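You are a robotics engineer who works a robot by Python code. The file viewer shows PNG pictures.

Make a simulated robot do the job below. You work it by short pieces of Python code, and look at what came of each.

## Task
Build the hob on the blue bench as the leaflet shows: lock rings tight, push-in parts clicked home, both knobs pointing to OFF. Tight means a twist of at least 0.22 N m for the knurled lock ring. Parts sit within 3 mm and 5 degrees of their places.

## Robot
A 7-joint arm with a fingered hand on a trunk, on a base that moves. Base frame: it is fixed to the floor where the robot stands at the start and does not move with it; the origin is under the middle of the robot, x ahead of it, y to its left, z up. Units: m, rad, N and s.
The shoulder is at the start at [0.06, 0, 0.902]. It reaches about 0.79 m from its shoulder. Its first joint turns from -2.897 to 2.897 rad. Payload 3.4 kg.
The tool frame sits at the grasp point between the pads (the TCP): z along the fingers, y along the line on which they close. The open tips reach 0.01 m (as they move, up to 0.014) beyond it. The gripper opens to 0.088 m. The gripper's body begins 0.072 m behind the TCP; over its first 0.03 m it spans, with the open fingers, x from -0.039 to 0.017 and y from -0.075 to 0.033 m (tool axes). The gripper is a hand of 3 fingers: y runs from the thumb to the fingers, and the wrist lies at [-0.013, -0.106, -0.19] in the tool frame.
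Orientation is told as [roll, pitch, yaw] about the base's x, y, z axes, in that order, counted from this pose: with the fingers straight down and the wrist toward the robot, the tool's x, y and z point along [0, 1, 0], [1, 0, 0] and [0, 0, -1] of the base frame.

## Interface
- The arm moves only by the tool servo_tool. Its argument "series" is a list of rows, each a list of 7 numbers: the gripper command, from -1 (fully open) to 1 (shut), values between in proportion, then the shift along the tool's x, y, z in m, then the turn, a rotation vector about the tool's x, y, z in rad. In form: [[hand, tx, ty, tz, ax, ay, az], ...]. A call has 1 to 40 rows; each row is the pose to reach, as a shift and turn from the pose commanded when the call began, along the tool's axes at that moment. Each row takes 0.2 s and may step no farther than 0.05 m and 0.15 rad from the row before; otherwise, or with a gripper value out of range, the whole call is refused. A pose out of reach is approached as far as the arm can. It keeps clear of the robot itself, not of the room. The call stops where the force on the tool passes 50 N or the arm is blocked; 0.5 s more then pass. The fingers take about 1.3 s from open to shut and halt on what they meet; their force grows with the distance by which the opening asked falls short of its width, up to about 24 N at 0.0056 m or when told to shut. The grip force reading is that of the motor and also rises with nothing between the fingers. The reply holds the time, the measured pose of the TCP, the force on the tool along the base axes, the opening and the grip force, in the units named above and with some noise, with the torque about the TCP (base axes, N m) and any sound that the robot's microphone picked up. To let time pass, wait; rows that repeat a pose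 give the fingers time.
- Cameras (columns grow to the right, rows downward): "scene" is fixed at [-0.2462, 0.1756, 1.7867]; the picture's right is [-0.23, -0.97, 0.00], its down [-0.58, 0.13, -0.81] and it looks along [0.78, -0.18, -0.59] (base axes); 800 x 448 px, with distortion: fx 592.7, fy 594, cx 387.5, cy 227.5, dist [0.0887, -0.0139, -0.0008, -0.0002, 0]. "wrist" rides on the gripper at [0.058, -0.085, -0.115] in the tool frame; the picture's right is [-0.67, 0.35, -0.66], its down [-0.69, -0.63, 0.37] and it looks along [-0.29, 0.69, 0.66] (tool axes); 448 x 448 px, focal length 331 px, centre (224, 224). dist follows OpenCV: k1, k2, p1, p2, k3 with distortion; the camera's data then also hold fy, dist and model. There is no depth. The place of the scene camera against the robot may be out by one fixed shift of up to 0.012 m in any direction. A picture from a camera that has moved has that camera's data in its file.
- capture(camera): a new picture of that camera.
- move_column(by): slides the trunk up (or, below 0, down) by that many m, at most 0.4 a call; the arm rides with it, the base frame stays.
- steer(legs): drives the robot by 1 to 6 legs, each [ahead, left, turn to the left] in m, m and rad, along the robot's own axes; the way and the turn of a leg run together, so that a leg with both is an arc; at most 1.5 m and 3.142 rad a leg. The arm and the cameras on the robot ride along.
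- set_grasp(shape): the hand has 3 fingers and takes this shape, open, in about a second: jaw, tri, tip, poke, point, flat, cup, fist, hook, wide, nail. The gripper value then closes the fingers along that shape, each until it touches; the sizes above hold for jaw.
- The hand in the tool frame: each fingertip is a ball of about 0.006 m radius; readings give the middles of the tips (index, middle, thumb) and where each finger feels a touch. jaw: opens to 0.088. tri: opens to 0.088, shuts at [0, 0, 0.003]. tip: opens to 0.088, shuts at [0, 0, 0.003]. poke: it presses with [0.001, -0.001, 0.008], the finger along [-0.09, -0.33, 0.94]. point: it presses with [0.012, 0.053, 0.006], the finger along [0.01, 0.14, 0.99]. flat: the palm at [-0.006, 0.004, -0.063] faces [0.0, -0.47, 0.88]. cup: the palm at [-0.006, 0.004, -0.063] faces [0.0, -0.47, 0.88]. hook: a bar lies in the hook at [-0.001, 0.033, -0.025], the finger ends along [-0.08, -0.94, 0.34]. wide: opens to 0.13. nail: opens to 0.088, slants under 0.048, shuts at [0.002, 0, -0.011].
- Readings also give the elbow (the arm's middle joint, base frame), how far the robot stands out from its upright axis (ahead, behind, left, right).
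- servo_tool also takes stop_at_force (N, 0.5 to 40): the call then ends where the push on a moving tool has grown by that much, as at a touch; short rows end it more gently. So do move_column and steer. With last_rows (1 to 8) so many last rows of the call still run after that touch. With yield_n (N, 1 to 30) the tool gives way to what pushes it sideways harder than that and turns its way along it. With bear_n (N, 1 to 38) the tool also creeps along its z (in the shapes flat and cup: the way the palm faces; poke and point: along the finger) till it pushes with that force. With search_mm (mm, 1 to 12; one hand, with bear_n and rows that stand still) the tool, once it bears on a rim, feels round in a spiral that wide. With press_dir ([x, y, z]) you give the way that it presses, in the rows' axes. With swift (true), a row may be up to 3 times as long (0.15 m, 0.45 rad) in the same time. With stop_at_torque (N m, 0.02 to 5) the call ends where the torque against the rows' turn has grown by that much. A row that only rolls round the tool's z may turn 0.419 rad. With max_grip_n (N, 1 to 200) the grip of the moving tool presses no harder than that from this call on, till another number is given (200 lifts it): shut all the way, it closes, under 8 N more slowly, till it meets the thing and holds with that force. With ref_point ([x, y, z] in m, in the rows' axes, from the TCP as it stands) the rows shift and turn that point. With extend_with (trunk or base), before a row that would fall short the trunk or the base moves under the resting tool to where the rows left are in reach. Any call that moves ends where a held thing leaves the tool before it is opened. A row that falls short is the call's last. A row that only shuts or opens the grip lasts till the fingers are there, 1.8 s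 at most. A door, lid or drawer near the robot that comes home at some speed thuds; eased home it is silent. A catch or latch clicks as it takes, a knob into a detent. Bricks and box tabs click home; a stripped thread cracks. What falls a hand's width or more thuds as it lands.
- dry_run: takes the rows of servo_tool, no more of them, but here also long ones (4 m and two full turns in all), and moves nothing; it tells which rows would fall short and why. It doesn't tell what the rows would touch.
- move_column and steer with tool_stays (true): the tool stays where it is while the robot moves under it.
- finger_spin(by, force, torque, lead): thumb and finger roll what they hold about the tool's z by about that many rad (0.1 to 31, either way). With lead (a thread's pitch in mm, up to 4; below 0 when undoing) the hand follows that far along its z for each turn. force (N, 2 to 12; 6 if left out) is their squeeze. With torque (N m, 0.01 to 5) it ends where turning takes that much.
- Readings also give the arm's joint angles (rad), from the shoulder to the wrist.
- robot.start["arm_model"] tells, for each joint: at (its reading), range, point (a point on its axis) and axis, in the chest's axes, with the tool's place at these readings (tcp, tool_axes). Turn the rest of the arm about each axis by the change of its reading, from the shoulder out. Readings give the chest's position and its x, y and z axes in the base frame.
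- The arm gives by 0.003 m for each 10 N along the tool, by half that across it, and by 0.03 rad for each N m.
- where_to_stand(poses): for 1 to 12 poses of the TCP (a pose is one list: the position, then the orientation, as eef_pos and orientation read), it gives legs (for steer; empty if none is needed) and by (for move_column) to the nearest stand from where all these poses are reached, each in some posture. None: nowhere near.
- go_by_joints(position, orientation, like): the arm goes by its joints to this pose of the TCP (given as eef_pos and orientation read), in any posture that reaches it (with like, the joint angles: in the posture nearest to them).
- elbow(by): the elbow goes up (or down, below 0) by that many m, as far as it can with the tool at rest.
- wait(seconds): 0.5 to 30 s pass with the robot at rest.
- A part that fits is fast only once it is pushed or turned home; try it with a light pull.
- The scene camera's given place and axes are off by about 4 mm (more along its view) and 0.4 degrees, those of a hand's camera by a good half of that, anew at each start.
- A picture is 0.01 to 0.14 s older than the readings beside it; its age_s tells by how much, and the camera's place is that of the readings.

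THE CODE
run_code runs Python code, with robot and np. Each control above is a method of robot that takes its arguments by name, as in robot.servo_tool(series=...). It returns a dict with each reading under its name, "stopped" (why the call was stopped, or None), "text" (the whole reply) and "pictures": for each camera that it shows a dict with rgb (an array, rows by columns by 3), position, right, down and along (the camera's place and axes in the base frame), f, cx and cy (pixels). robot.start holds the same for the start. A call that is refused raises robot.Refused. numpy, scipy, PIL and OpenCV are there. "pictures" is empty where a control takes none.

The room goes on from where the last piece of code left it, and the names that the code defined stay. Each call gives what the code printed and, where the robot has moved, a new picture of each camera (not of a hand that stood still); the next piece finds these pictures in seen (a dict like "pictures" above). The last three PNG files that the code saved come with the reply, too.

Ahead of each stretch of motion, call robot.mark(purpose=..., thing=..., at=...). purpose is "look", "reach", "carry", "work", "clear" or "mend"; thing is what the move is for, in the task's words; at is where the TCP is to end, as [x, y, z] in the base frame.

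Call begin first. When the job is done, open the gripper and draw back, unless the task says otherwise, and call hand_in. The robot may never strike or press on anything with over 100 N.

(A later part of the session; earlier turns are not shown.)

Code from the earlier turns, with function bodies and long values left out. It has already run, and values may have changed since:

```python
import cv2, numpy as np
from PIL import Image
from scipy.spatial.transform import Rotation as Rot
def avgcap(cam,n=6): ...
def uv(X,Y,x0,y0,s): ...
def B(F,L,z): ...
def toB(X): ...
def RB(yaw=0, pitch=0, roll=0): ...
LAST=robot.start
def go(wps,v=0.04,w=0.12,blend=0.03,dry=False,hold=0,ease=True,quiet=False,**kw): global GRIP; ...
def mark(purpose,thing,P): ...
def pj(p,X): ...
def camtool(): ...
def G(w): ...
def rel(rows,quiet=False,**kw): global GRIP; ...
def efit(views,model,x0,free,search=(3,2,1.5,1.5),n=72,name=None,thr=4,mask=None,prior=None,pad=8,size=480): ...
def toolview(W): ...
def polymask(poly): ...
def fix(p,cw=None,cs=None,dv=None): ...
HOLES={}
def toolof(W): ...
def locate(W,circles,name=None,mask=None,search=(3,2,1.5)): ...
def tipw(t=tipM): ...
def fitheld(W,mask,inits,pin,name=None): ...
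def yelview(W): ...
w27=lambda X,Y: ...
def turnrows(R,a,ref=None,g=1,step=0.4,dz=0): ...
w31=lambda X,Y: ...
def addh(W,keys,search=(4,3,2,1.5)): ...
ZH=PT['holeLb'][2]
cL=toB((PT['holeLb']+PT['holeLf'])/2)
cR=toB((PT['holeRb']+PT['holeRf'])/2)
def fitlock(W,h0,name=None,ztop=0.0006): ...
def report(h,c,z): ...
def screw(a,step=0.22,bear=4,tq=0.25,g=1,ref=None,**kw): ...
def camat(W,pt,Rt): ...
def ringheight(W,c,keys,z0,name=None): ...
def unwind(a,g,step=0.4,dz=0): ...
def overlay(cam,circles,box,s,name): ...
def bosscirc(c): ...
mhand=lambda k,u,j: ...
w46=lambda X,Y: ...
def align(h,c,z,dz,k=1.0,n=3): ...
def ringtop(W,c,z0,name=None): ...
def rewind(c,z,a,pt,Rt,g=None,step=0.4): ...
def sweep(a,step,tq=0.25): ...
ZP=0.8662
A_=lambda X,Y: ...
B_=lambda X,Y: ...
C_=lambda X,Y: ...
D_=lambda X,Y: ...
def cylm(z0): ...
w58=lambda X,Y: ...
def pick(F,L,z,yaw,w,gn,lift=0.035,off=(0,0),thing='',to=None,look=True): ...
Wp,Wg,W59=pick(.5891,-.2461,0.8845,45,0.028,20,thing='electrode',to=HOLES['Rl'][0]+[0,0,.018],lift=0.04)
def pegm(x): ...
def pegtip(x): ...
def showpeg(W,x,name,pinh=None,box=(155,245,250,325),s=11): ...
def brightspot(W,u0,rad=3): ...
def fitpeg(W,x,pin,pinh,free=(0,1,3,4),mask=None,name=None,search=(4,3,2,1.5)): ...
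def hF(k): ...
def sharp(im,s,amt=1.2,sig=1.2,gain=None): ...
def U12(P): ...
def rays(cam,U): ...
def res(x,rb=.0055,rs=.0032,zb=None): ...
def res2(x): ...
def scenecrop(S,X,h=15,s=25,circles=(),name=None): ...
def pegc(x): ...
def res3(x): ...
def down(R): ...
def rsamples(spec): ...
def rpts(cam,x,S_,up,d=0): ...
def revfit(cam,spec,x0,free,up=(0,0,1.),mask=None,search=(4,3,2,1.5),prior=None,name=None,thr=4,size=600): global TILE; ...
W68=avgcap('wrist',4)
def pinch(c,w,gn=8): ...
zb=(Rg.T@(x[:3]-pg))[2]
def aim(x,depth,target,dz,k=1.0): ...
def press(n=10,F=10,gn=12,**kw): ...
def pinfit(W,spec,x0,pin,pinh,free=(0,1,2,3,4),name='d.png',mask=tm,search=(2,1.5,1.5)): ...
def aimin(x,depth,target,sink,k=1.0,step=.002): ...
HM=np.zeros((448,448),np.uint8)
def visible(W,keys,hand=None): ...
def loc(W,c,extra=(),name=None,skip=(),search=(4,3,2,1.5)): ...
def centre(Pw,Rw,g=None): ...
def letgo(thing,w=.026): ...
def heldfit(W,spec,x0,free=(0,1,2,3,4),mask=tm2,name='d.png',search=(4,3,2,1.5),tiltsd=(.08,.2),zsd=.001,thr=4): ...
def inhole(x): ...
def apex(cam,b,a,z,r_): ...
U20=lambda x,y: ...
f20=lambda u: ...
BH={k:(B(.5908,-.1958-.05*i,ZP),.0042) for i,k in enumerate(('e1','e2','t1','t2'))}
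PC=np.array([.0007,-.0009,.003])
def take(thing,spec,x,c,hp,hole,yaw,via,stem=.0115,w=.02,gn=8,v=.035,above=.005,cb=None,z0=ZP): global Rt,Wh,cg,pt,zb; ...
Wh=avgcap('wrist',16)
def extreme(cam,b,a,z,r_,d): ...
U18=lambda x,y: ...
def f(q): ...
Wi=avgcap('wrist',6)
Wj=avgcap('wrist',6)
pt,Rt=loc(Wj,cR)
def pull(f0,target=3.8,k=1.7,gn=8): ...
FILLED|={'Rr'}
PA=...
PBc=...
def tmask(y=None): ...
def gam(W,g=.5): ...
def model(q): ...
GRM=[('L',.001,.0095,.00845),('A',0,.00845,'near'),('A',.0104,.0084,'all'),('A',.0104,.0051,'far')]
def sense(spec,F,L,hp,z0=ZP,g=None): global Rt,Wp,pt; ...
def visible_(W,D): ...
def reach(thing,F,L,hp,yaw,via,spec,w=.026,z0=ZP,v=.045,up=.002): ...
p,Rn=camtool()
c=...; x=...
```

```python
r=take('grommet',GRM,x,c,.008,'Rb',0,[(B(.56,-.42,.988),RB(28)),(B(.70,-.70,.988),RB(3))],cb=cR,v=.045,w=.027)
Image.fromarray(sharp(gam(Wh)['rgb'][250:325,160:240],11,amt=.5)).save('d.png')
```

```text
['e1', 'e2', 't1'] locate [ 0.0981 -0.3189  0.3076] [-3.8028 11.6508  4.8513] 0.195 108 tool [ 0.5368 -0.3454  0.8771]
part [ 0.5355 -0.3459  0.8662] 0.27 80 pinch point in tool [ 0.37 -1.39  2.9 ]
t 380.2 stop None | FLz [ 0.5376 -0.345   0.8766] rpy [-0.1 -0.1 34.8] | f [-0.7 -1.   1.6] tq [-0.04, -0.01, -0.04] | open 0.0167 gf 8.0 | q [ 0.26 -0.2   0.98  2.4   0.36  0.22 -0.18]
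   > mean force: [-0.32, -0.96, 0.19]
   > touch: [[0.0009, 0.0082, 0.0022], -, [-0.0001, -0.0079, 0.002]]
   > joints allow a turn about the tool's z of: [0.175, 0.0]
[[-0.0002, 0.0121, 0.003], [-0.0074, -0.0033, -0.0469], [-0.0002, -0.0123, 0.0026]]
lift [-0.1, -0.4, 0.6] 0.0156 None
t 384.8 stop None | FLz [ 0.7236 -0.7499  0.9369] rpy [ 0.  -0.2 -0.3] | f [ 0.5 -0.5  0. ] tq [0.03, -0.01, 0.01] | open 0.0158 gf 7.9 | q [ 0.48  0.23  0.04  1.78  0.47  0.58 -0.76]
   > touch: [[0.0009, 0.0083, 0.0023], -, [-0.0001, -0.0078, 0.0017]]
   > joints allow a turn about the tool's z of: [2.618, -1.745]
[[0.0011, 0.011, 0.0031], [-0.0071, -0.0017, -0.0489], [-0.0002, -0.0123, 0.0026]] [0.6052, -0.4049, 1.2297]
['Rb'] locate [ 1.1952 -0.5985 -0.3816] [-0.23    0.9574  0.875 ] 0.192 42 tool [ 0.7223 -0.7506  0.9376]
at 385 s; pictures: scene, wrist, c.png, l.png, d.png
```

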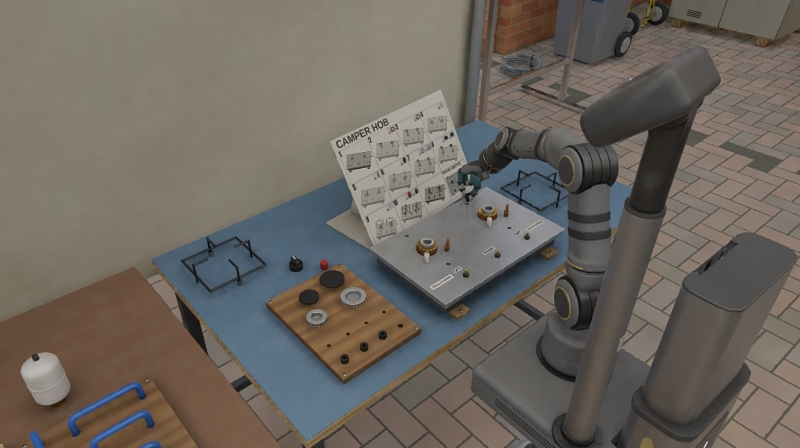

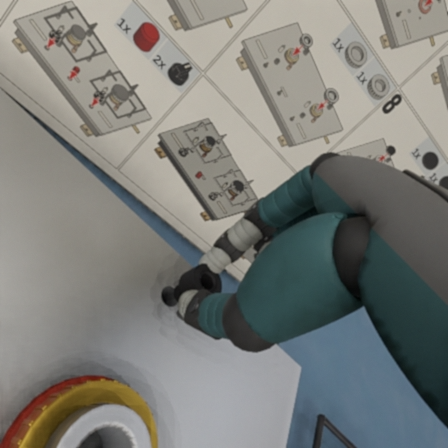

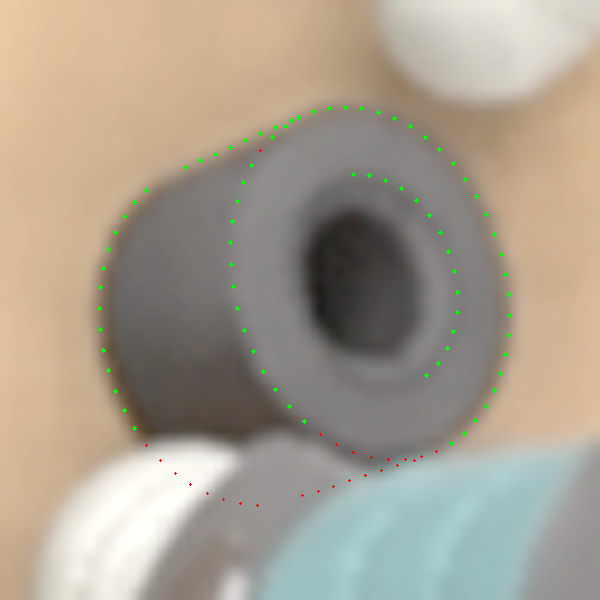

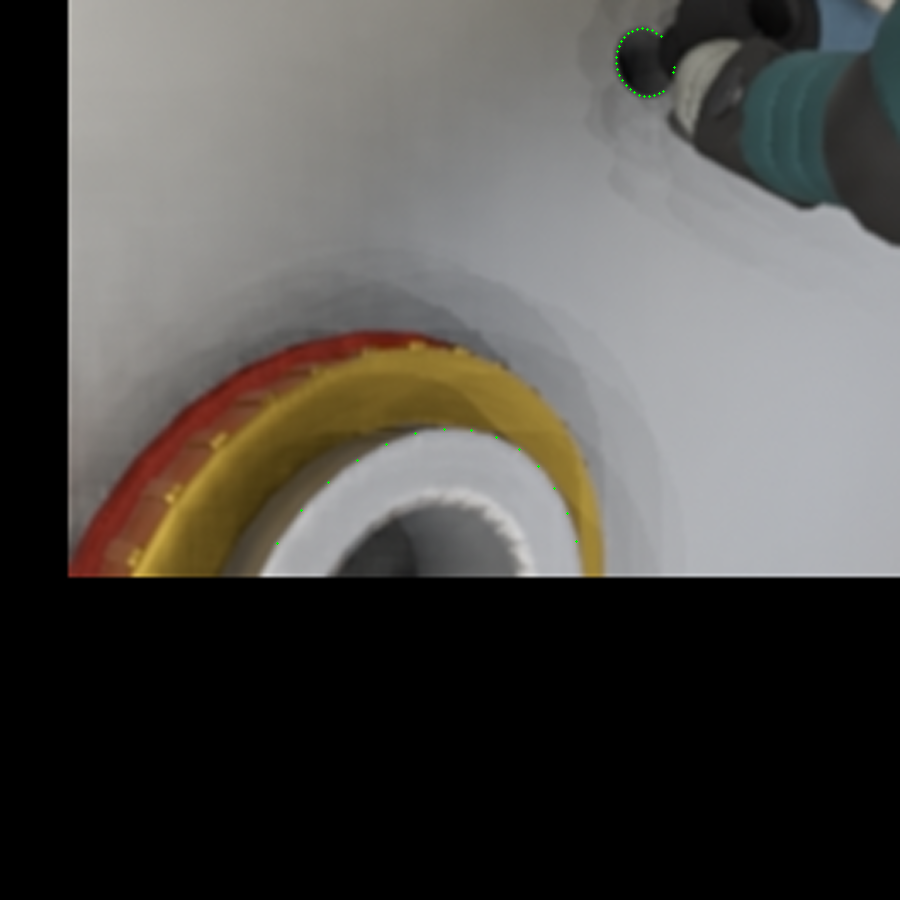

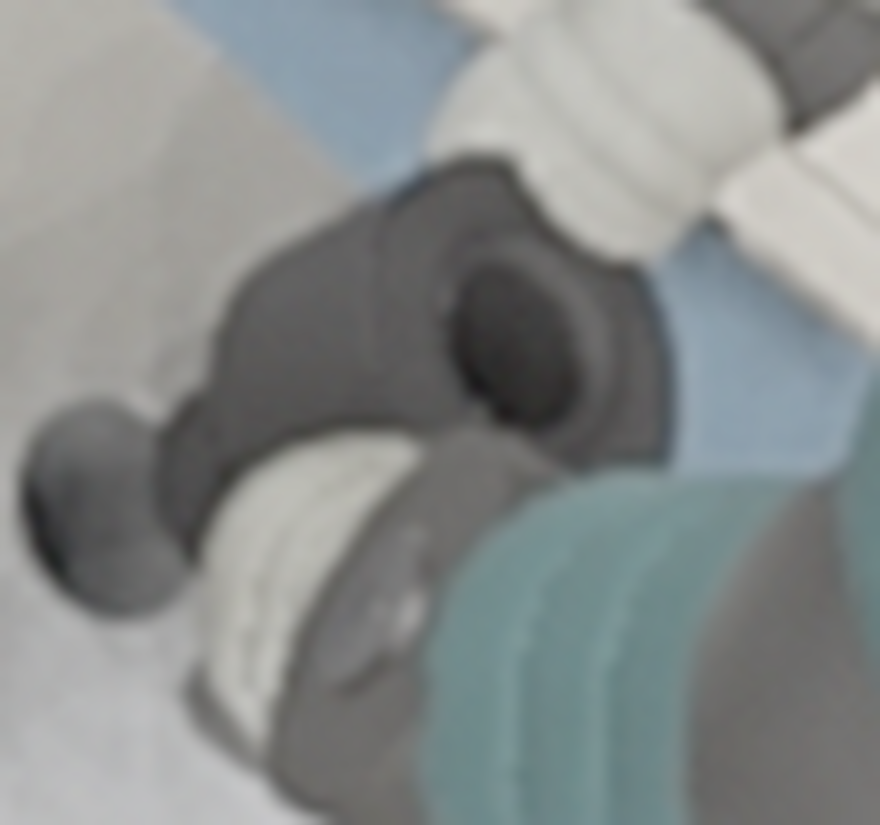

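```python
im_=polymask([(205,262),(207,268),(214,274),(221,275),(226,268),(226,250),(205,250)])
def gmask():
    t_=tmask();return lambda k,u,j: t_(k,u,j) or im_(k,u,j)
def heldfit(W,spec,x0,free=(0,1,2,3,4),mask=None,name='d.png',search=(3,2,1.5),tiltsd=(.03,.05),zsd=.0007,thr=2.5):
    x0=np.array(x0,float);ft=np.array(LAST['fingertips']);m=(ft[0]+ft[2])/2+[0,.0004,0]
    def pr(x):
        a=Rot.from_rotvec([x[3],x[4],0]).apply([0,0,1.]);c=x[:3]-a*(x[2]-.003)/a[2]
        return np.r_[x[3]/tiltsd[0],x[4]/tiltsd[1],(c[0]-m[0])/.0012,(c[1]-m[1])/.0007,(x[2]-x0[2])/zsd]
    x,e,n=revfit(toolview(W),spec,x0,free,up=(0,0,-1.),mask=mask or tmask(),name=name,prior=pr,search=search,size=700,thr=thr)
    print('held',(x[:3]*1000).round(2),'tilt',np.degrees(x[3:5]).round(1),e,n,'mid',m*1000);return x
xh=heldfit(gam(Wh),GRM,[.0004,-.0005,zb,0,0,0],mask=gmask())
camT=fix(toolview(Wh));a=Rot.from_rotvec([xh[3],xh[4],0]).apply([0,0,1.])
for d in(.008,.009,.010,.011,.012): print(d,extreme(camT,xh[:3],a,d,.0046,[-1,0]),apex(camT,xh[:3],a,d,.0046))
print(uv(157,470,160,250,11),uv(200,390,160,250,11))
rows=aimin(xh,.010,HOLES['Rb'][0],.007)
```

```text
held [ 0.77 -0.64 11.12] tilt [ 0. -4.] 0.22 26 mid [ 0.45 -0.25  2.85]
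0.008 [173.7499 292.9783] [180.8091 284.8915]
0.009 [172.7    293.5567] [179.7747 285.4689]
0.01 [171.6589 294.1302] [178.7322 286.0415]
0.011 [170.6266 294.6795] [177.7149 286.6094]
0.012 [169.603  295.2436] [176.6894 287.1727]
(173.8181818181818, 292.27272727272725) (177.72727272727272, 285.0)
point off [ 0.24 -2.01  6.28] lean [3.9 0.1 0. ]
at 385 s; pictures: d.png
```

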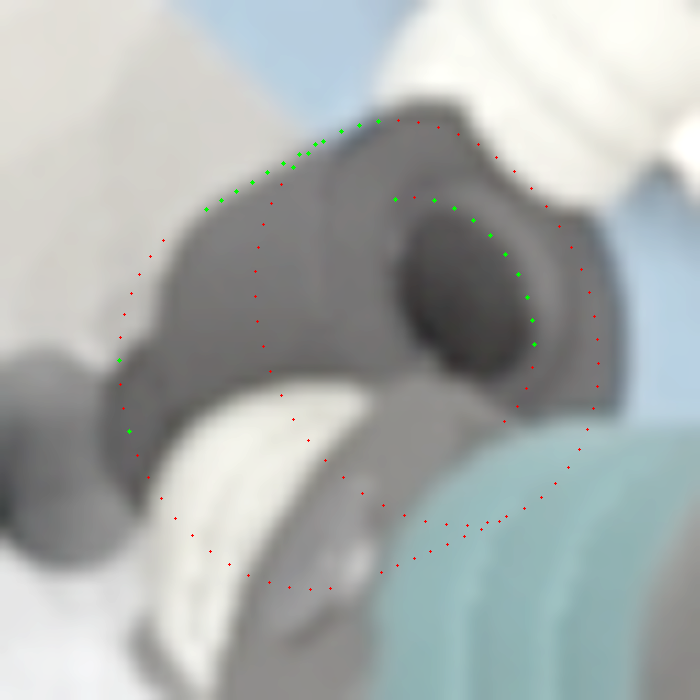

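```python
xh=heldfit(gam(Wh),GRM,[.0002,-.0002,.009,0.03,0,0],mask=gmask(),zsd=.002,tiltsd=(.1,.1))
a=Rot.from_rotvec([xh[3],xh[4],0]).apply([0,0,1.])
for d in(.008,.009,.010,.011,.012): print(d,extreme(camT,xh[:3],a,d,.0046,[-1,0]),apex(camT,xh[:3],a,d,.0046))
rows=aimin(xh,.010,HOLES['Rb'][0],.007)
```

```text
held [ 1.03 -0.86  8.98] tilt [ 6.1 -0.2] 0.13 43 mid [ 0.45 -0.25  2.85]
0.008 [174.6748 291.9371] [180.741  284.5411]
0.009 [173.4053 292.6117] [179.5012 285.2044]
0.01 [172.1452 293.3007] [178.255  285.8629]
0.011 [170.8943 293.9654] [177.0333 286.5166]
0.012 [169.6526 294.6252] [175.8204 287.1656]
point off [-1.03 -1.08  8.45] lean [ 0.1 -5.9  0. ]
at 385 s; pictures: d.png
```

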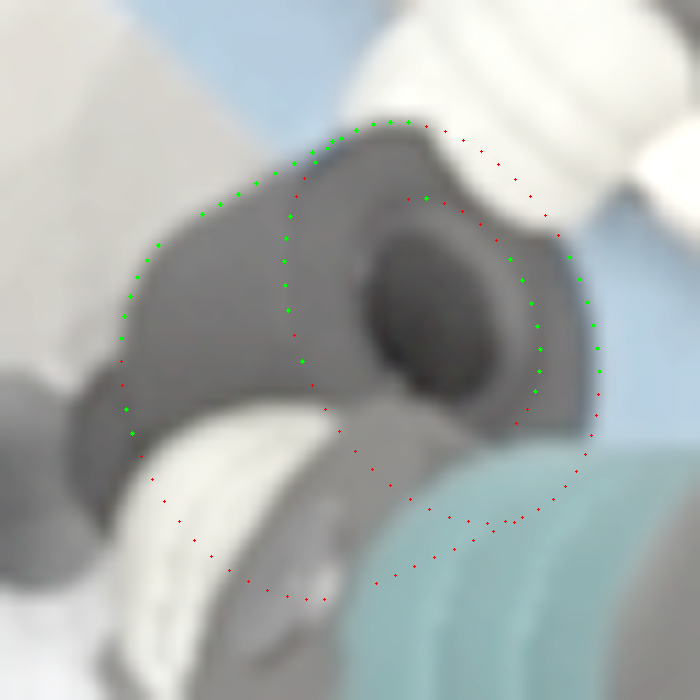

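```python
def seat(thing,xh,hole,cb,depth=.0095,sink=.0065,k=.85,F=10,gn=9,maxgap=.0065):
    global pt,Rt,Wi,Wj
    mark('work',thing,HOLES[hole][0]+[0,0,xh[2]])
    r=rel(aimin(xh,depth,HOLES[hole][0],sink,k=k,step=.0025),stop_at_force=3)
    Wi=avgcap('wrist',6);pt,Rt=loc(Wi,cb,skip=(hole,));gap=(pt+Rt@xh[:3])[2]-ZH;print('gap',gap)
    if gap<maxgap or r['stopped'] is None:
        r=press(7,F=F,gn=gn)
    Wj=avgcap('wrist',6);pt,Rt=loc(Wj,cb,skip=(hole,))
    Image.fromarray(np.hstack([sharp(gam(W)['rgb'][245:325,160:255],8,amt=.5) for W in(Wi,Wj)])).save('c.png')
    if 'snap' in str(r.get('heard')) and np.hypot(*r['force'][:2])<3.5: r=pull(r['force'][2])
    return r
r=seat('grommet',xh,'Rb',cR)
```

```text
point off [-0.98 -1.08  8.95] lean [ 0.1 -5.   0. ]
t 386.5 stop None | FLz [ 0.7209 -0.7493  0.9234] rpy [ 0.3 -4.9 -0.2] | f [ 0.5  0.4 -0.3] tq [-0.02, -0.05, 0.0] | open 0.0158 gf 7.7 | q [ 0.55  0.21  0.1   1.89  0.68  0.46 -0.99]
   > touch: [[0.0001, 0.0089, 0.0023], -, [-0.0002, -0.0081, 0.0022]]
   > joints allow a turn about the tool's z of: [0.175, -2.094]
[] locate [ 0.6369 -0.0755 -0.2058] [ 0.2278 -0.0461  0.0992] 0.097 15 tool [ 0.7211 -0.75    0.9217]
gap 0.0024879344991042274
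t 388.4 stop None | FLz [ 0.7207 -0.7501  0.921 ] rpy [ 0.3 -4.9 -0.2] | f [-0.5  0.3  9.7] tq [-0.07, 0.16, 0.0] | open 0.0139 gf 9.5 | q [ 0.56  0.22  0.1   1.89  0.69  0.46 -1.  ]
   > mean force: [-1.31, -0.74, 8.95]
   > touch: [[0.0014, 0.0084, 0.0033], -, [0.0017, -0.0112, 0.0055]]
   > joints allow a turn about the tool's z of: [0.175, -2.094]
[] locate [1.2233 0.1169 0.0904] [ 0.1459 -0.1627  0.135 ] 0.103 16 tool [ 0.7204 -0.7503  0.9204]
at 388 s; pictures: scene, wrist, c.png
```

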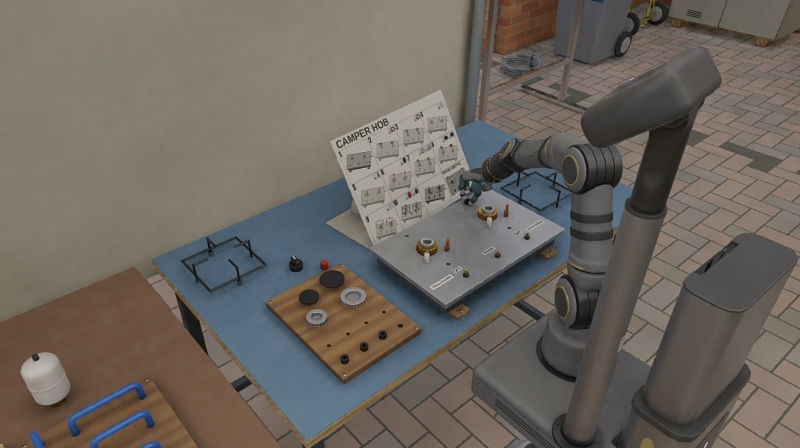

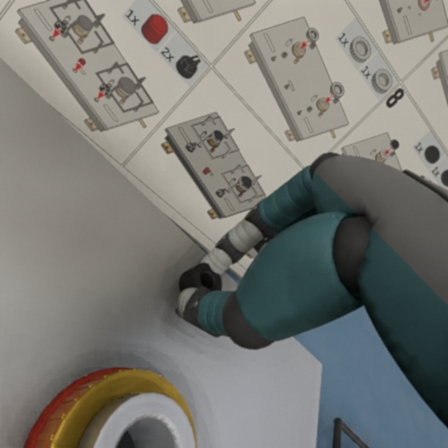

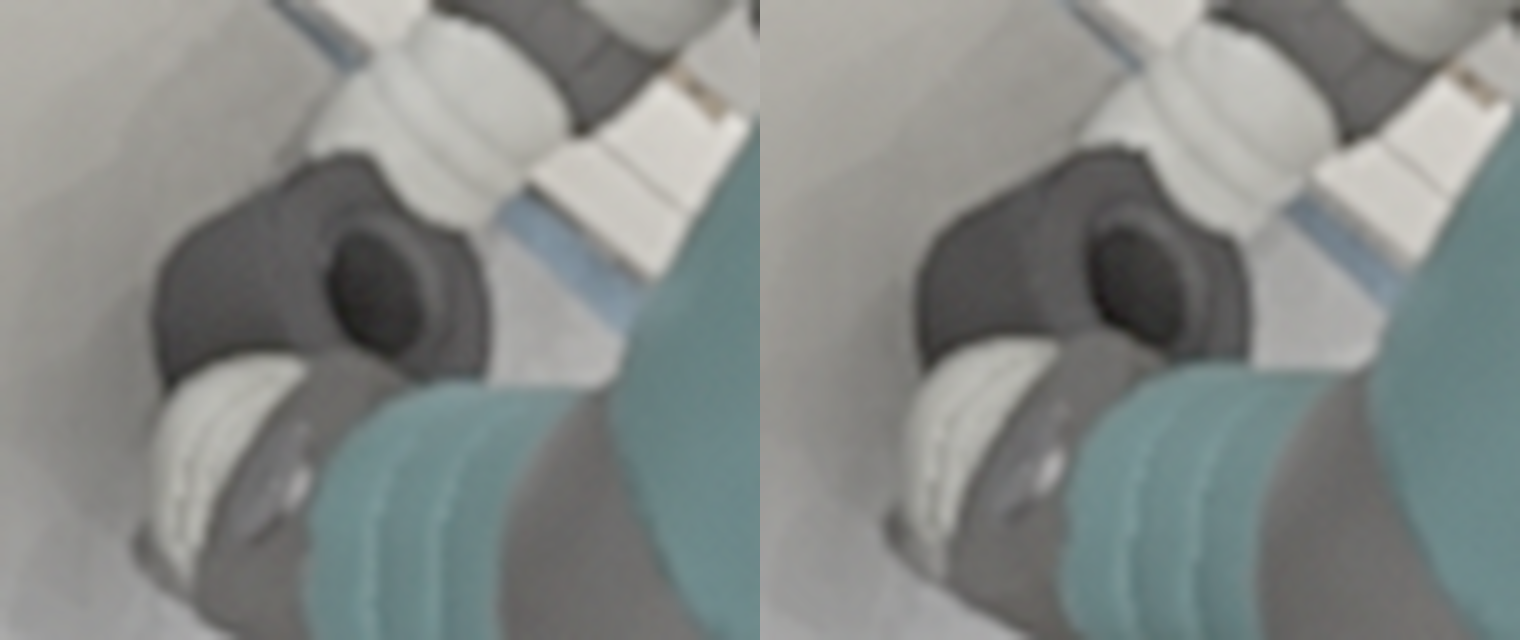

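```python
mark('mend','grommet',HOLES['Rb'][0]+[0,0,.013])
Pw=HOLES['Rb'][0]+[0,0,.0012+.009]
d=Rt.T@(Pw-RB(0)@PC-pt+[0,0,.004]);rv=Rot.from_matrix(Rt.T@RB(0)).as_rotvec()   # +4 mm: the arm is sprung down by the push
r=rel([[G(.024),*(Rt.T@[0,0,.003]),0,0,0],[G(.025),*(d*.7+Rt.T@[0,0,.001]),*(rv*.6)],[G(.025),*d,*rv],[G(.025),*d,*rv]])
Wi=avgcap('wrist',6);pt,Rt=loc(Wi,cR,skip=('Rb',),name='l.png')
x,e,n=revfit(camat(gam(Wi),pt,Rt),GRM,np.r_[HOLES['Rb'][0]+[0,0,.001],0,0,0],(0,1,2),name='c.png',mask=tmask(),thr=2.5,prior=lambda x:(x[:2]-HOLES['Rb'][0][:2])/.0003);c=Rt.T@(x[:3]+[0,0,.009]-pt);print(toB(x[:3]-HOLES['Rb'][0])*1000,e,n,c*1000)
```

```text
t 389.8 stop None | FLz [ 0.7224 -0.7496  0.9234] rpy [-0.1 -0.3 -0.2] | f [-0.4 -1.2  0. ] tq [0.0, 0.01, 0.02] | open 0.0242 gf 0.0 | q [ 0.48  0.25  0.04  1.81  0.5   0.54 -0.8 ]
   > joints allow a turn about the tool's z of: [0.175, -1.745]
[] locate [ 0.9404 -0.2619  0.0457] [ 0.0899 -0.15    0.0993] 0.096 14 tool [ 0.7227 -0.7499  0.9222]
[-0.0299 -0.2212  1.1031] 0.25 73 [ 1.233  -1.2457  1.8495]
at 390 s; pictures: scene, wrist, l.png, c.png
```

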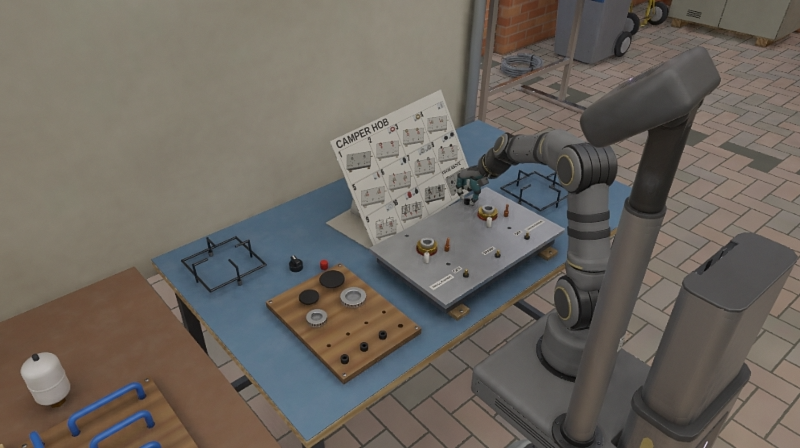

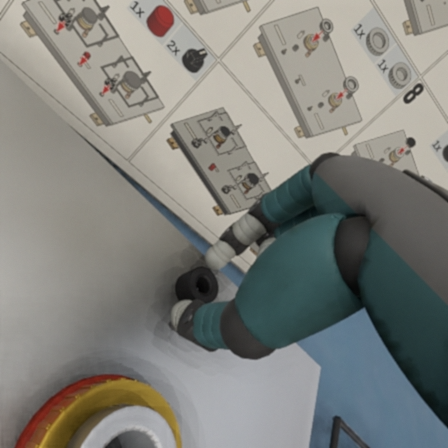

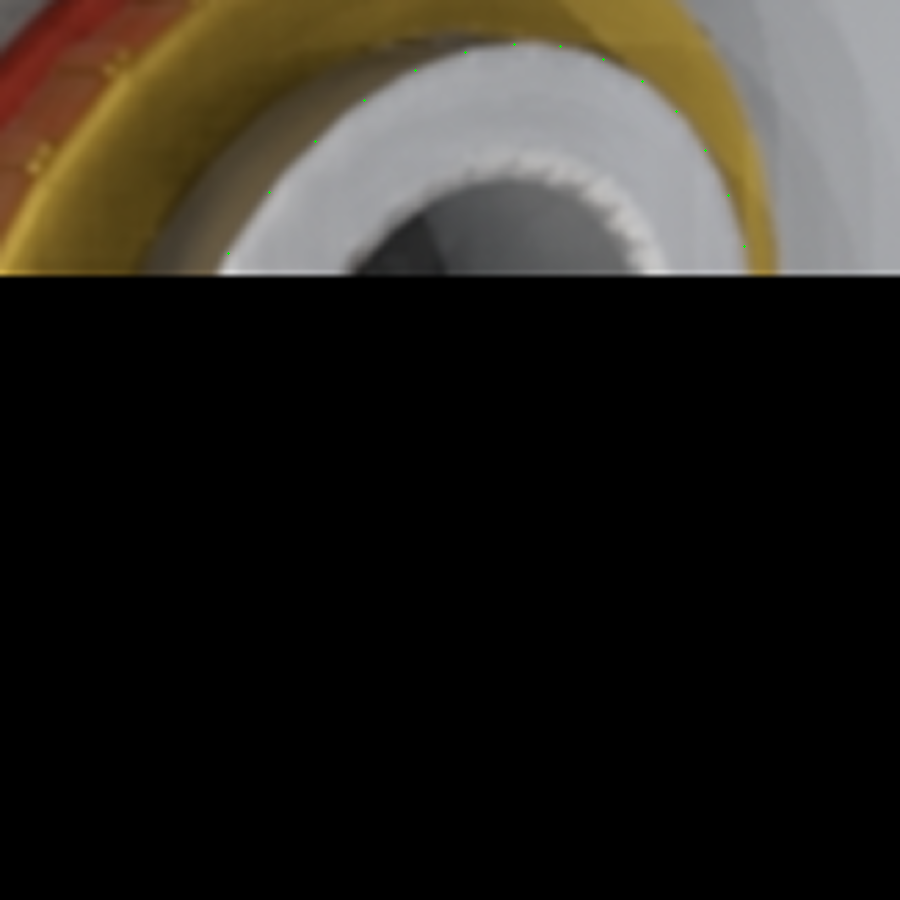

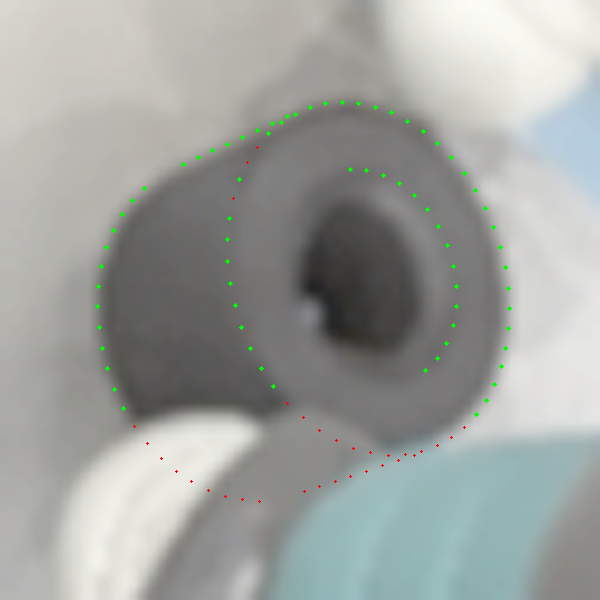

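```python
mark('work','grommet',HOLES['Rb'][0]+[0,0,.012])
r=pinch(c-PC,.022,8)
r=press(7,F=10,gn=9)
Wj=avgcap('wrist',6)
if 'snap' in str(r.get('heard')) and np.hypot(*r['force'][:2])<3.5: r=pull(r['force'][2])
Image.fromarray(sharp(gam(Wj)['rgb'][245:325,160:255],8,amt=.5)).save('c.png')
```

```text
t 391.6 stop None | FLz [ 0.722  -0.7492  0.9249] rpy [-0.1 -0.3 -0.2] | f [-0.2  0.   1.2] tq [-0.01, -0.02, -0.04] | open 0.0129 gf 7.7 | q [ 0.48  0.24  0.04  1.81  0.5   0.54 -0.8 ]
   > mean force: [-0.08, 0.23, 0.38]
   > touch: [[0.0009, 0.0071, 0.0033], -, [-0.0001, -0.008, 0.0015]]
   > joints allow a turn about the tool's z of: [0.175, -1.745]
[[0.0002, 0.0109, 0.0028], [-0.0068, -0.0028, -0.0459], [-0.0001, -0.013, 0.0019]]
t 393.1 stop None | FLz [ 0.7222 -0.7502  0.9199] rpy [-0.  -0.6 -0.2] | f [ 0.  -1.  10.9] tq [-0.02, 0.02, -0.03] | open 0.013 gf 9.6 | q [ 0.48  0.25  0.05  1.82  0.52  0.52 -0.82]
   > mean force: [-0.51, -0.65, 6.68]
   > touch: [[0.0009, 0.0069, 0.0032], -, [0.0011, -0.0098, 0.0028]]
   > joints allow a turn about the tool's z of: [0.175, -1.745]
   > heard: snap
t 394.8 stop None | FLz [ 0.7234 -0.7487  0.9238] rpy [-0.1 -0.3 -0.1] | f [-0.8  0.6 -1.2] tq [0.0, 0.02, 0.04] | open 0.0122 gf 8.0 | q [ 0.48  0.24  0.04  1.81  0.5   0.54 -0.8 ]
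   > mean force: [-0.63, -0.45, 0.17]
   > touch: [[-0.0001, 0.0069, 0.0028], -, [0.0017, -0.0084, 0.0019]]
   > joints allow a turn about the tool's z of: [0.175, -1.745]
t 395.6 stop None | FLz [ 0.725  -0.7481  0.9288] rpy [-0.1 -0.4 -0. ] | f [-0.5  2.1  1.4] tq [0.02, 0.02, 0.0] | open 0.0108 gf 7.8 | q [ 0.47  0.24  0.04  1.8   0.49  0.55 -0.79]
   > mean force: [-1.36, 0.1, 1.14]
   > touch: [[0.0032, 0.0055, 0.0079], -, [-0.0019, -0.0089, 0.0077]]
   > joints allow a turn about the tool's z of: [0.175, -1.745]
at 396 s; pictures: scene, wrist, c.png
```

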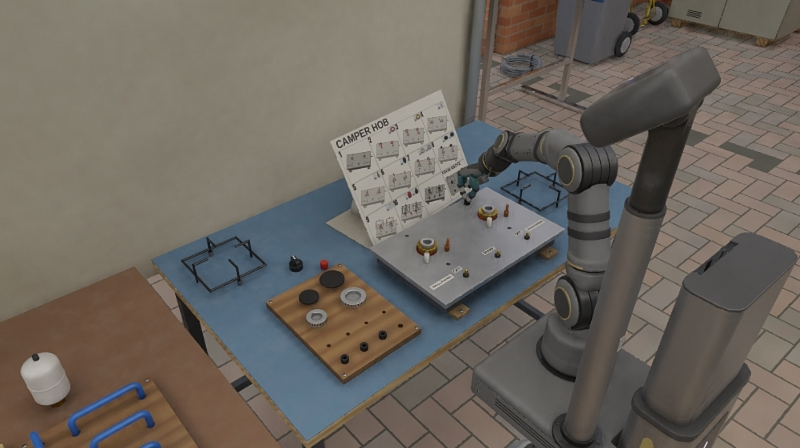

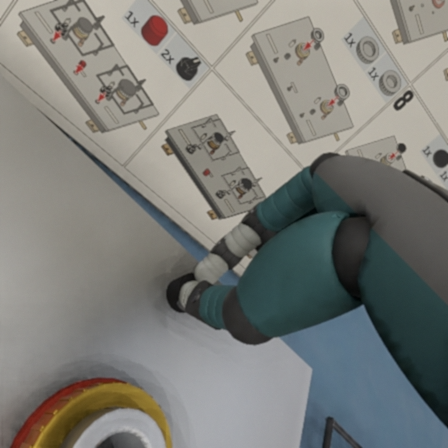

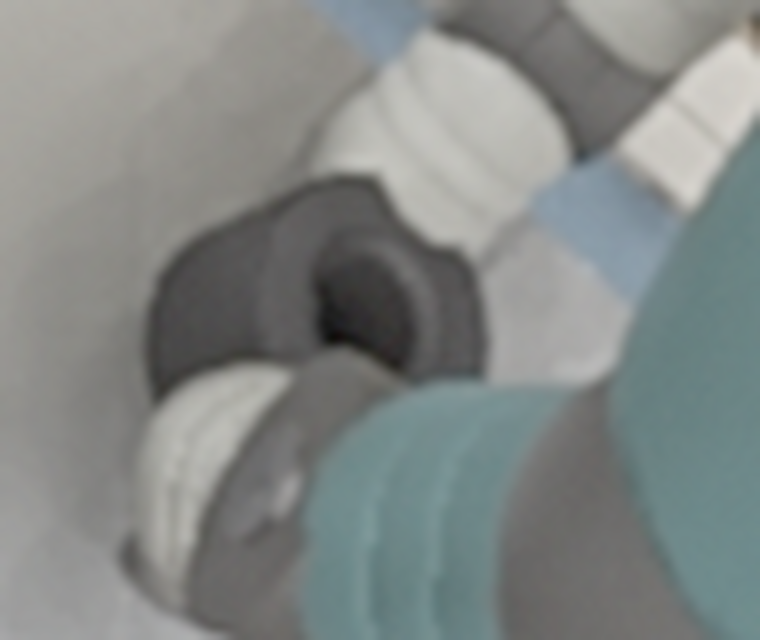

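```python
Wi=avgcap('wrist',6);pt,Rt=loc(Wi,cR,skip=('Rb',))
Pw=HOLES['Rb'][0]+[0,0,.0072];d=Rt.T@(Pw-RB(0)@PC-pt);print(d*1000)
r=rel([[G(.026),0,0,0,0,0,0],[G(.026),*(d*.6),0,0,0],[G(.026),*d,0,0,0],[G(.026),*d,0,0,0]])
Wi=avgcap('wrist',6);pt,Rt=loc(Wi,cR,skip=('Rb',))
x,e,n=revfit(camat(gam(Wi),pt,Rt),GRM,np.r_[HOLES['Rb'][0],0,0,0],(0,1),name='c.png',mask=tmask(),thr=2.5);c=Rt.T@(x[:3]+[0,0,.0072]-pt);print(toB(x[:3]-HOLES['Rb'][0])*1000,e,n,c*1000)
d=c-PC;d[2]=min(d[2],.001)
r=pinch(d,.022,10)
r=pull(r['mean force'][2],k=1.4,gn=10)
```

```text
[] locate [ 1.6386 -0.6012  0.0941] [ 0.0826 -0.1579  0.0863] 0.089 14 tool [ 0.723  -0.7491  0.929 ]
[-0.0268 -0.679   8.5782]
t 397.8 stop None | FLz [ 0.7242 -0.7488  0.9199] rpy [-0.1 -0.4 -0. ] | f [1.1 0.6 4.8] tq [-0.02, 0.05, 0.02] | open 0.0272 gf 0.0 | q [ 0.48  0.25  0.05  1.82  0.51  0.53 -0.82]
   > touch: [[0.0023, 0.0217, 0.01], -, [0.0025, -0.0236, 0.0102]]
   > joints allow a turn about the tool's z of: [0.175, -1.745]
[] locate [-0.2196  1.5225 -0.0524] [ 0.1082  0.1179 -0.0151] 0.102 14 tool [ 0.7221 -0.7489  0.9199]
[ 0.1167 -0.0776  0.    ] 0.25 82 [ 0.3988 -0.4612  2.4425]
t 399.2 stop None | FLz [ 0.7238 -0.7488  0.9195] rpy [-0.1 -0.4 -0. ] | f [-0.5 -0.5  3. ] tq [0.0, 0.03, -0.01] | open 0.0164 gf 9.9 | q [ 0.48  0.25  0.05  1.82  0.51  0.53 -0.82]
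   > mean force: [-0.3, 0.18, 2.41]
   > touch: [[0.0009, 0.0079, 0.003], -, [0.0014, -0.0092, 0.0028]]
   > joints allow a turn about the tool's z of: [0.175, -1.745]
[[0.0005, 0.0104, 0.0028], [-0.0069, -0.003, -0.0479], [0.0003, -0.0115, 0.0028]]
t 400.4 stop None | FLz [ 0.7225 -0.7486  0.9219] rpy [-0.1 -0.2 -0. ] | f [-0.4  0.3 -5.4] tq [0.0, -0.01, -0.02] | open 0.0138 gf 10.3 | q [ 0.48  0.24  0.04  1.82  0.51  0.53 -0.81]
   > mean force: [-0.03, -0.35, -4.04]
   > touch: [[0.0014, 0.0081, 0.0041], -, [0.0013, -0.0077, 0.001]]
   > joints allow a turn about the tool's z of: [0.175, -1.745]
at 400 s; pictures: scene, wrist, c.png
```

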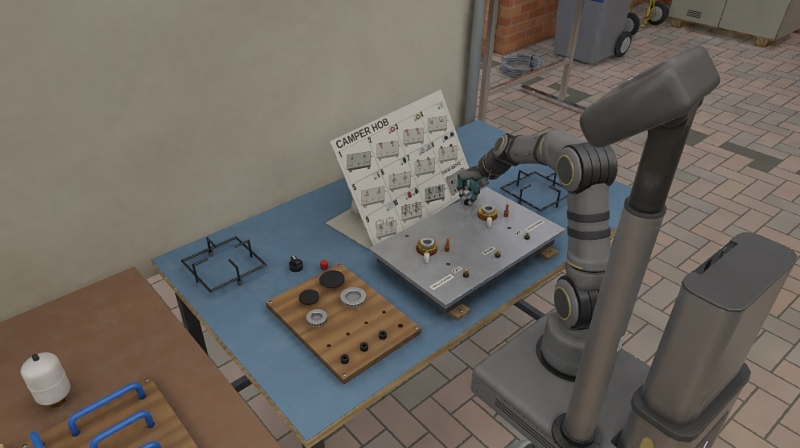

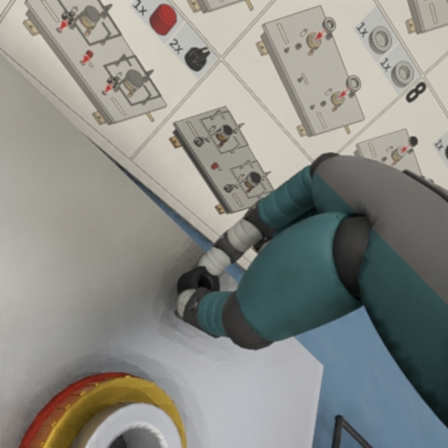

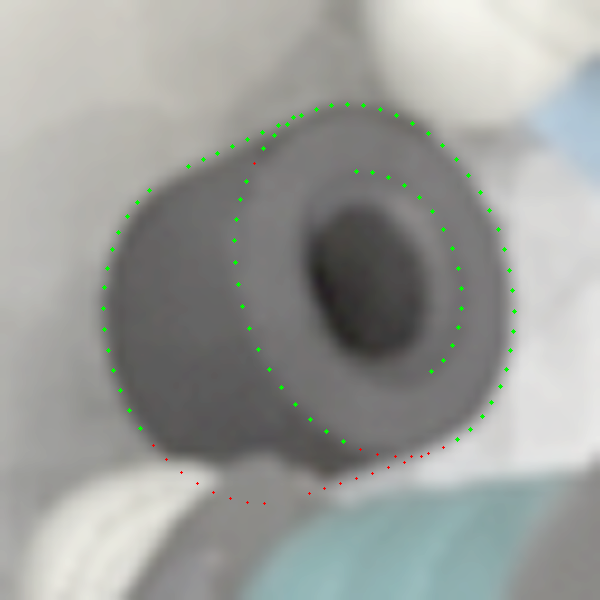

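```python
FILLED|={'Rb'}
PC=np.array([.0005,-.0005,.003])
letgo('grommet',.028);p,Rn=camtool()
x,c=reach('grommet',.5352,-.2959,.0095,35,[(p+[0,0,.055],RB(0)),(B(.69,-.68,.985),RB(5)),(B(.56,-.40,.98),RB(28))],GRM,w=.031,up=.001)
r=take('grommet',GRM,x,c,.0095,'Lb',5,[(B(.57,-.36,.985),RB(30)),(B(.70,-.50,.985),RB(8))],cb=cL,v=.045,w=.027,gn=9)
xh=heldfit(gam(Wh),GRM,[.0004,-.0003,zb-.0012,0.03,0,0],mask=gmask(),zsd=.002,tiltsd=(.1,.1))
rows=aimin(xh,.0095,HOLES['Lb'][0],.007)
```

```text
t 405.4 stop None | FLz [ 0.5349 -0.2963  0.8781] rpy [-0.2  0.1 35. ] | f [-1.6  0.7  1.2] tq [-0.04, 0.02, 0.0] | open 0.0314 gf 0.1 | q [ 0.79 -0.16  1.63  2.26 -0.02  0.25  0.29]
   > joints allow a turn about the tool's z of: [0.175, -0.175]
['e1', 'e2'] locate [-0.0474  0.5568 -1.5843] [-0.2156  0.9869  0.4256] 0.198 72 tool [ 0.5359 -0.2963  0.8792]
part [ 0.5365 -0.2958  0.8662] 0.22 97 pinch point in tool [0.04 0.78 3.53]
['e1', 'e2'] locate [-0.3652 -0.5694  0.0194] [-3.4763  8.8414  0.3808] 0.194 72 tool [ 0.5364 -0.2968  0.8786]
part [ 0.5358 -0.2959  0.8662] 0.25 82 pinch point in tool [ 1.09 -0.07  2.91]
t 408.2 stop None | FLz [ 0.535  -0.2961  0.8778] rpy [-0.2  0.  35. ] | f [-0.1 -0.4  1. ] tq [0.0, -0.04, 0.02] | open 0.0108 gf 8.6 | q [ 0.81 -0.16  1.64  2.26 -0.02  0.25  0.29]
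   > mean force: [0.09, 0.36, 0.35]
   > touch: [[0.0008, 0.0062, 0.0024], -, [-0.0005, -0.0103, 0.002]]
   > joints allow a turn about the tool's z of: [0.175, 0.0]
[[-0.0005, 0.0098, 0.0029], [-0.0067, -0.0016, -0.0446], [-0.0003, -0.0143, 0.0016]]
lift [0.0, 0.1, 0.5] 0.0103 None
t 412.1 stop None | FLz [ 0.7245 -0.5345  0.937 ] rpy [0.5 0.2 5.1] | f [-0.7  0.5 -0.2] tq [-0.03, 0.01, -0.01] | open 0.0112 gf 9.1 | q [ 0.42  0.13  0.56  1.93 -0.18  0.46  0.16]
   > touch: [[0.0012, 0.0064, 0.0031], -, [-0.0001, -0.0083, 0.0022]]
   > joints allow a turn about the tool's z of: [0.0, 0.0]
[[0.0008, 0.0084, 0.0031], [-0.007, -0.0019, -0.0489], [-0.0003, -0.0143, 0.0016]] [0.5723, -0.3818, 1.2374]
[] locate [ 1.4404  0.1212 -0.8792] [ 0.2919 -0.0092  0.1082] 0.104 17 tool [ 0.7228 -0.5345  0.9376]
held [ 2.26 -2.47  9.96] tilt [-0.1 -0.5] 0.25 44 mid [ 0.25 -2.55  2.35]
point off [-1.54 -0.18  7.95] lean [ 0.1 -0.1  0. ]
at 412 s; pictures: scene, wrist, c.png, l.png, d.png
```

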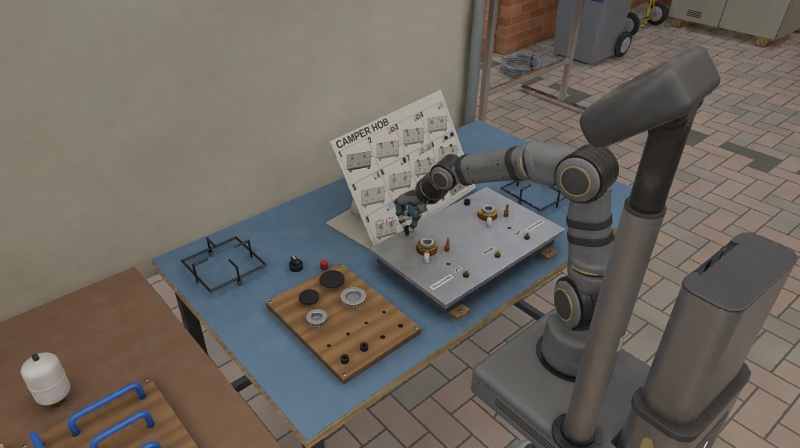

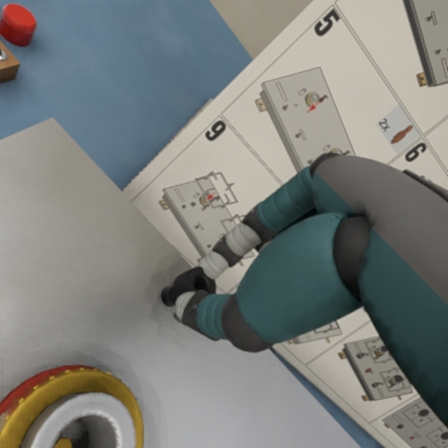

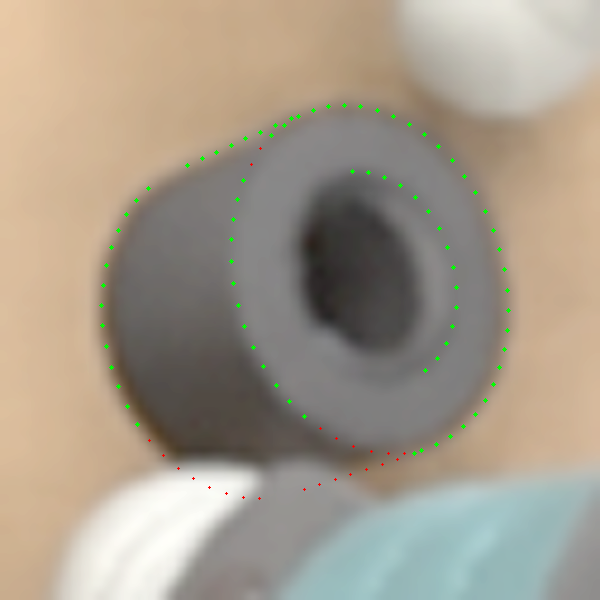

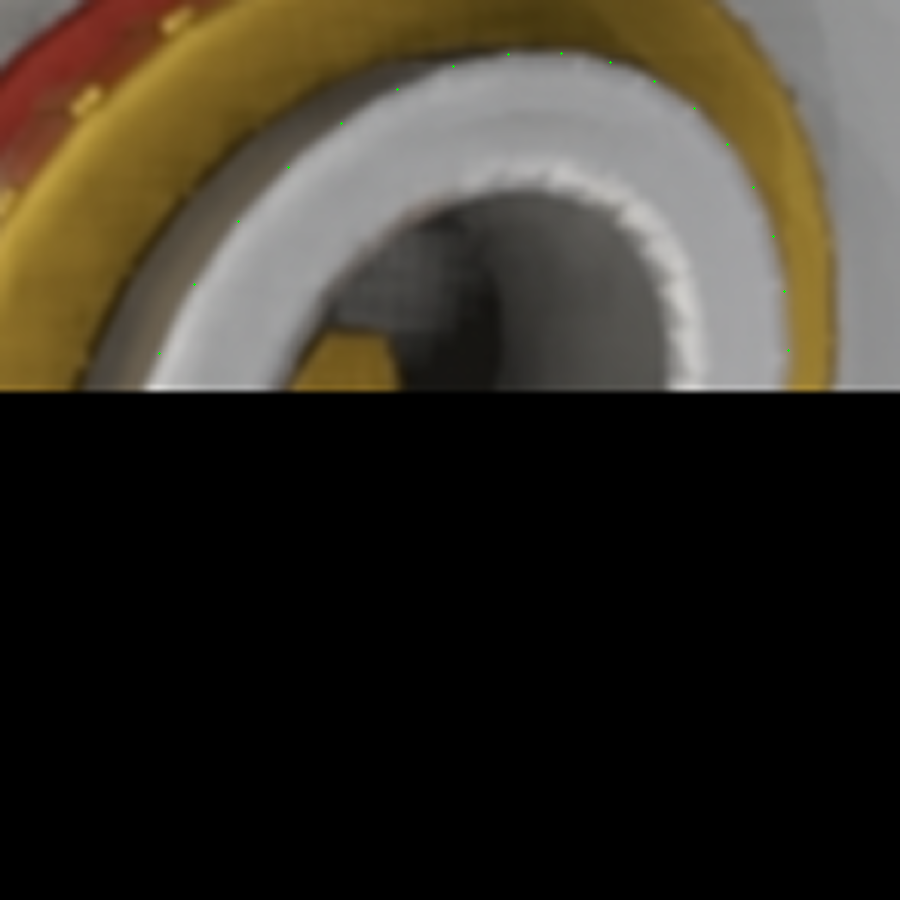

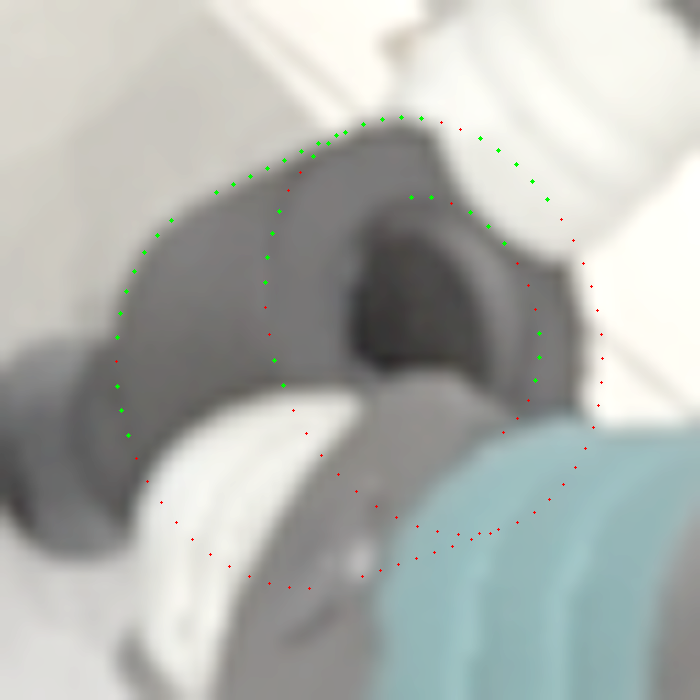

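```python
q,e,n=efit([camat(gam(Wp),*toolof(Wp))],lambda q:[(B(q[0],q[1],ZP),.00845,'near'),(B(q[0],q[1],ZP+.0104),.0084,'far'),(B(q[0],q[1],ZP+q[2]),q[3],'far')],[.5358,-.2959,.009,.0036],range(4),search=(2,1.5,1.2),mask=polymask(PA-[0,3]),thr=2);print(q,e,n)
GRH=[('L',.001,.0095,.00845),('A',0,.00845,'near'),('A',.0104,.0084,'all'),('A',q[2],q[3],'far')]
def gmask():
    t_=tmask();dy=(LAST['fingertips'][0][1]-.011)*1000
    i_=polymask(np.array([(204,258),(204.5,266),(207,271),(213,276.5),(220,277.5),(227,270),(227,250),(204,250)])+np.array([.85,-1.5])*dy)
    return lambda k,u,j: t_(k,u,j) or i_(k,u,j)
def locg(W,hole,cb):
    ks=[k for k in visible(W,HOLES) if np.linalg.norm(HOLES[k][0]-W['position'])<0.3 and k not in FILLED and k!=hole]
    u0=pj(fix(W),HOLES[hole][0])[0]
    return locate(W,[HOLES[hole]]+[HOLES[k] for k in ks]+[bosscirc(cb)],mask=lambda k,u,j:(u[0]>u0[0]+1) if j==0 else mhand(k,u,j),name='l.png',search=(4,3,2,1.5))
pt,Rt=locg(Wh,'Lb',cL)
xh=heldfit(gam(Wh),GRH,[.0016,-.002,.0108,0.0,0,0],mask=gmask(),zsd=.002,tiltsd=(.1,.1))
rows=aimin(xh,.0095,HOLES['Lb'][0],.007)
```

```text
[ 0.537  -0.2961  0.0049  0.004 ] 0.125 48
locate [ 1.5902 -0.0511 -1.314 ] [0.0683 0.8353 1.5415] 0.106 36 tool [ 0.7227 -0.5345  0.9381]
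held [ 2.03 -2.3  11.17] tilt [ 2.  -0.1] 0.19 40 mid [ 0.25 -2.55  2.35]
point off [-1.81 -0.32  7.27] lean [-0.1 -2.2 -0. ]
at 412 s; pictures: l.png, d.png
```

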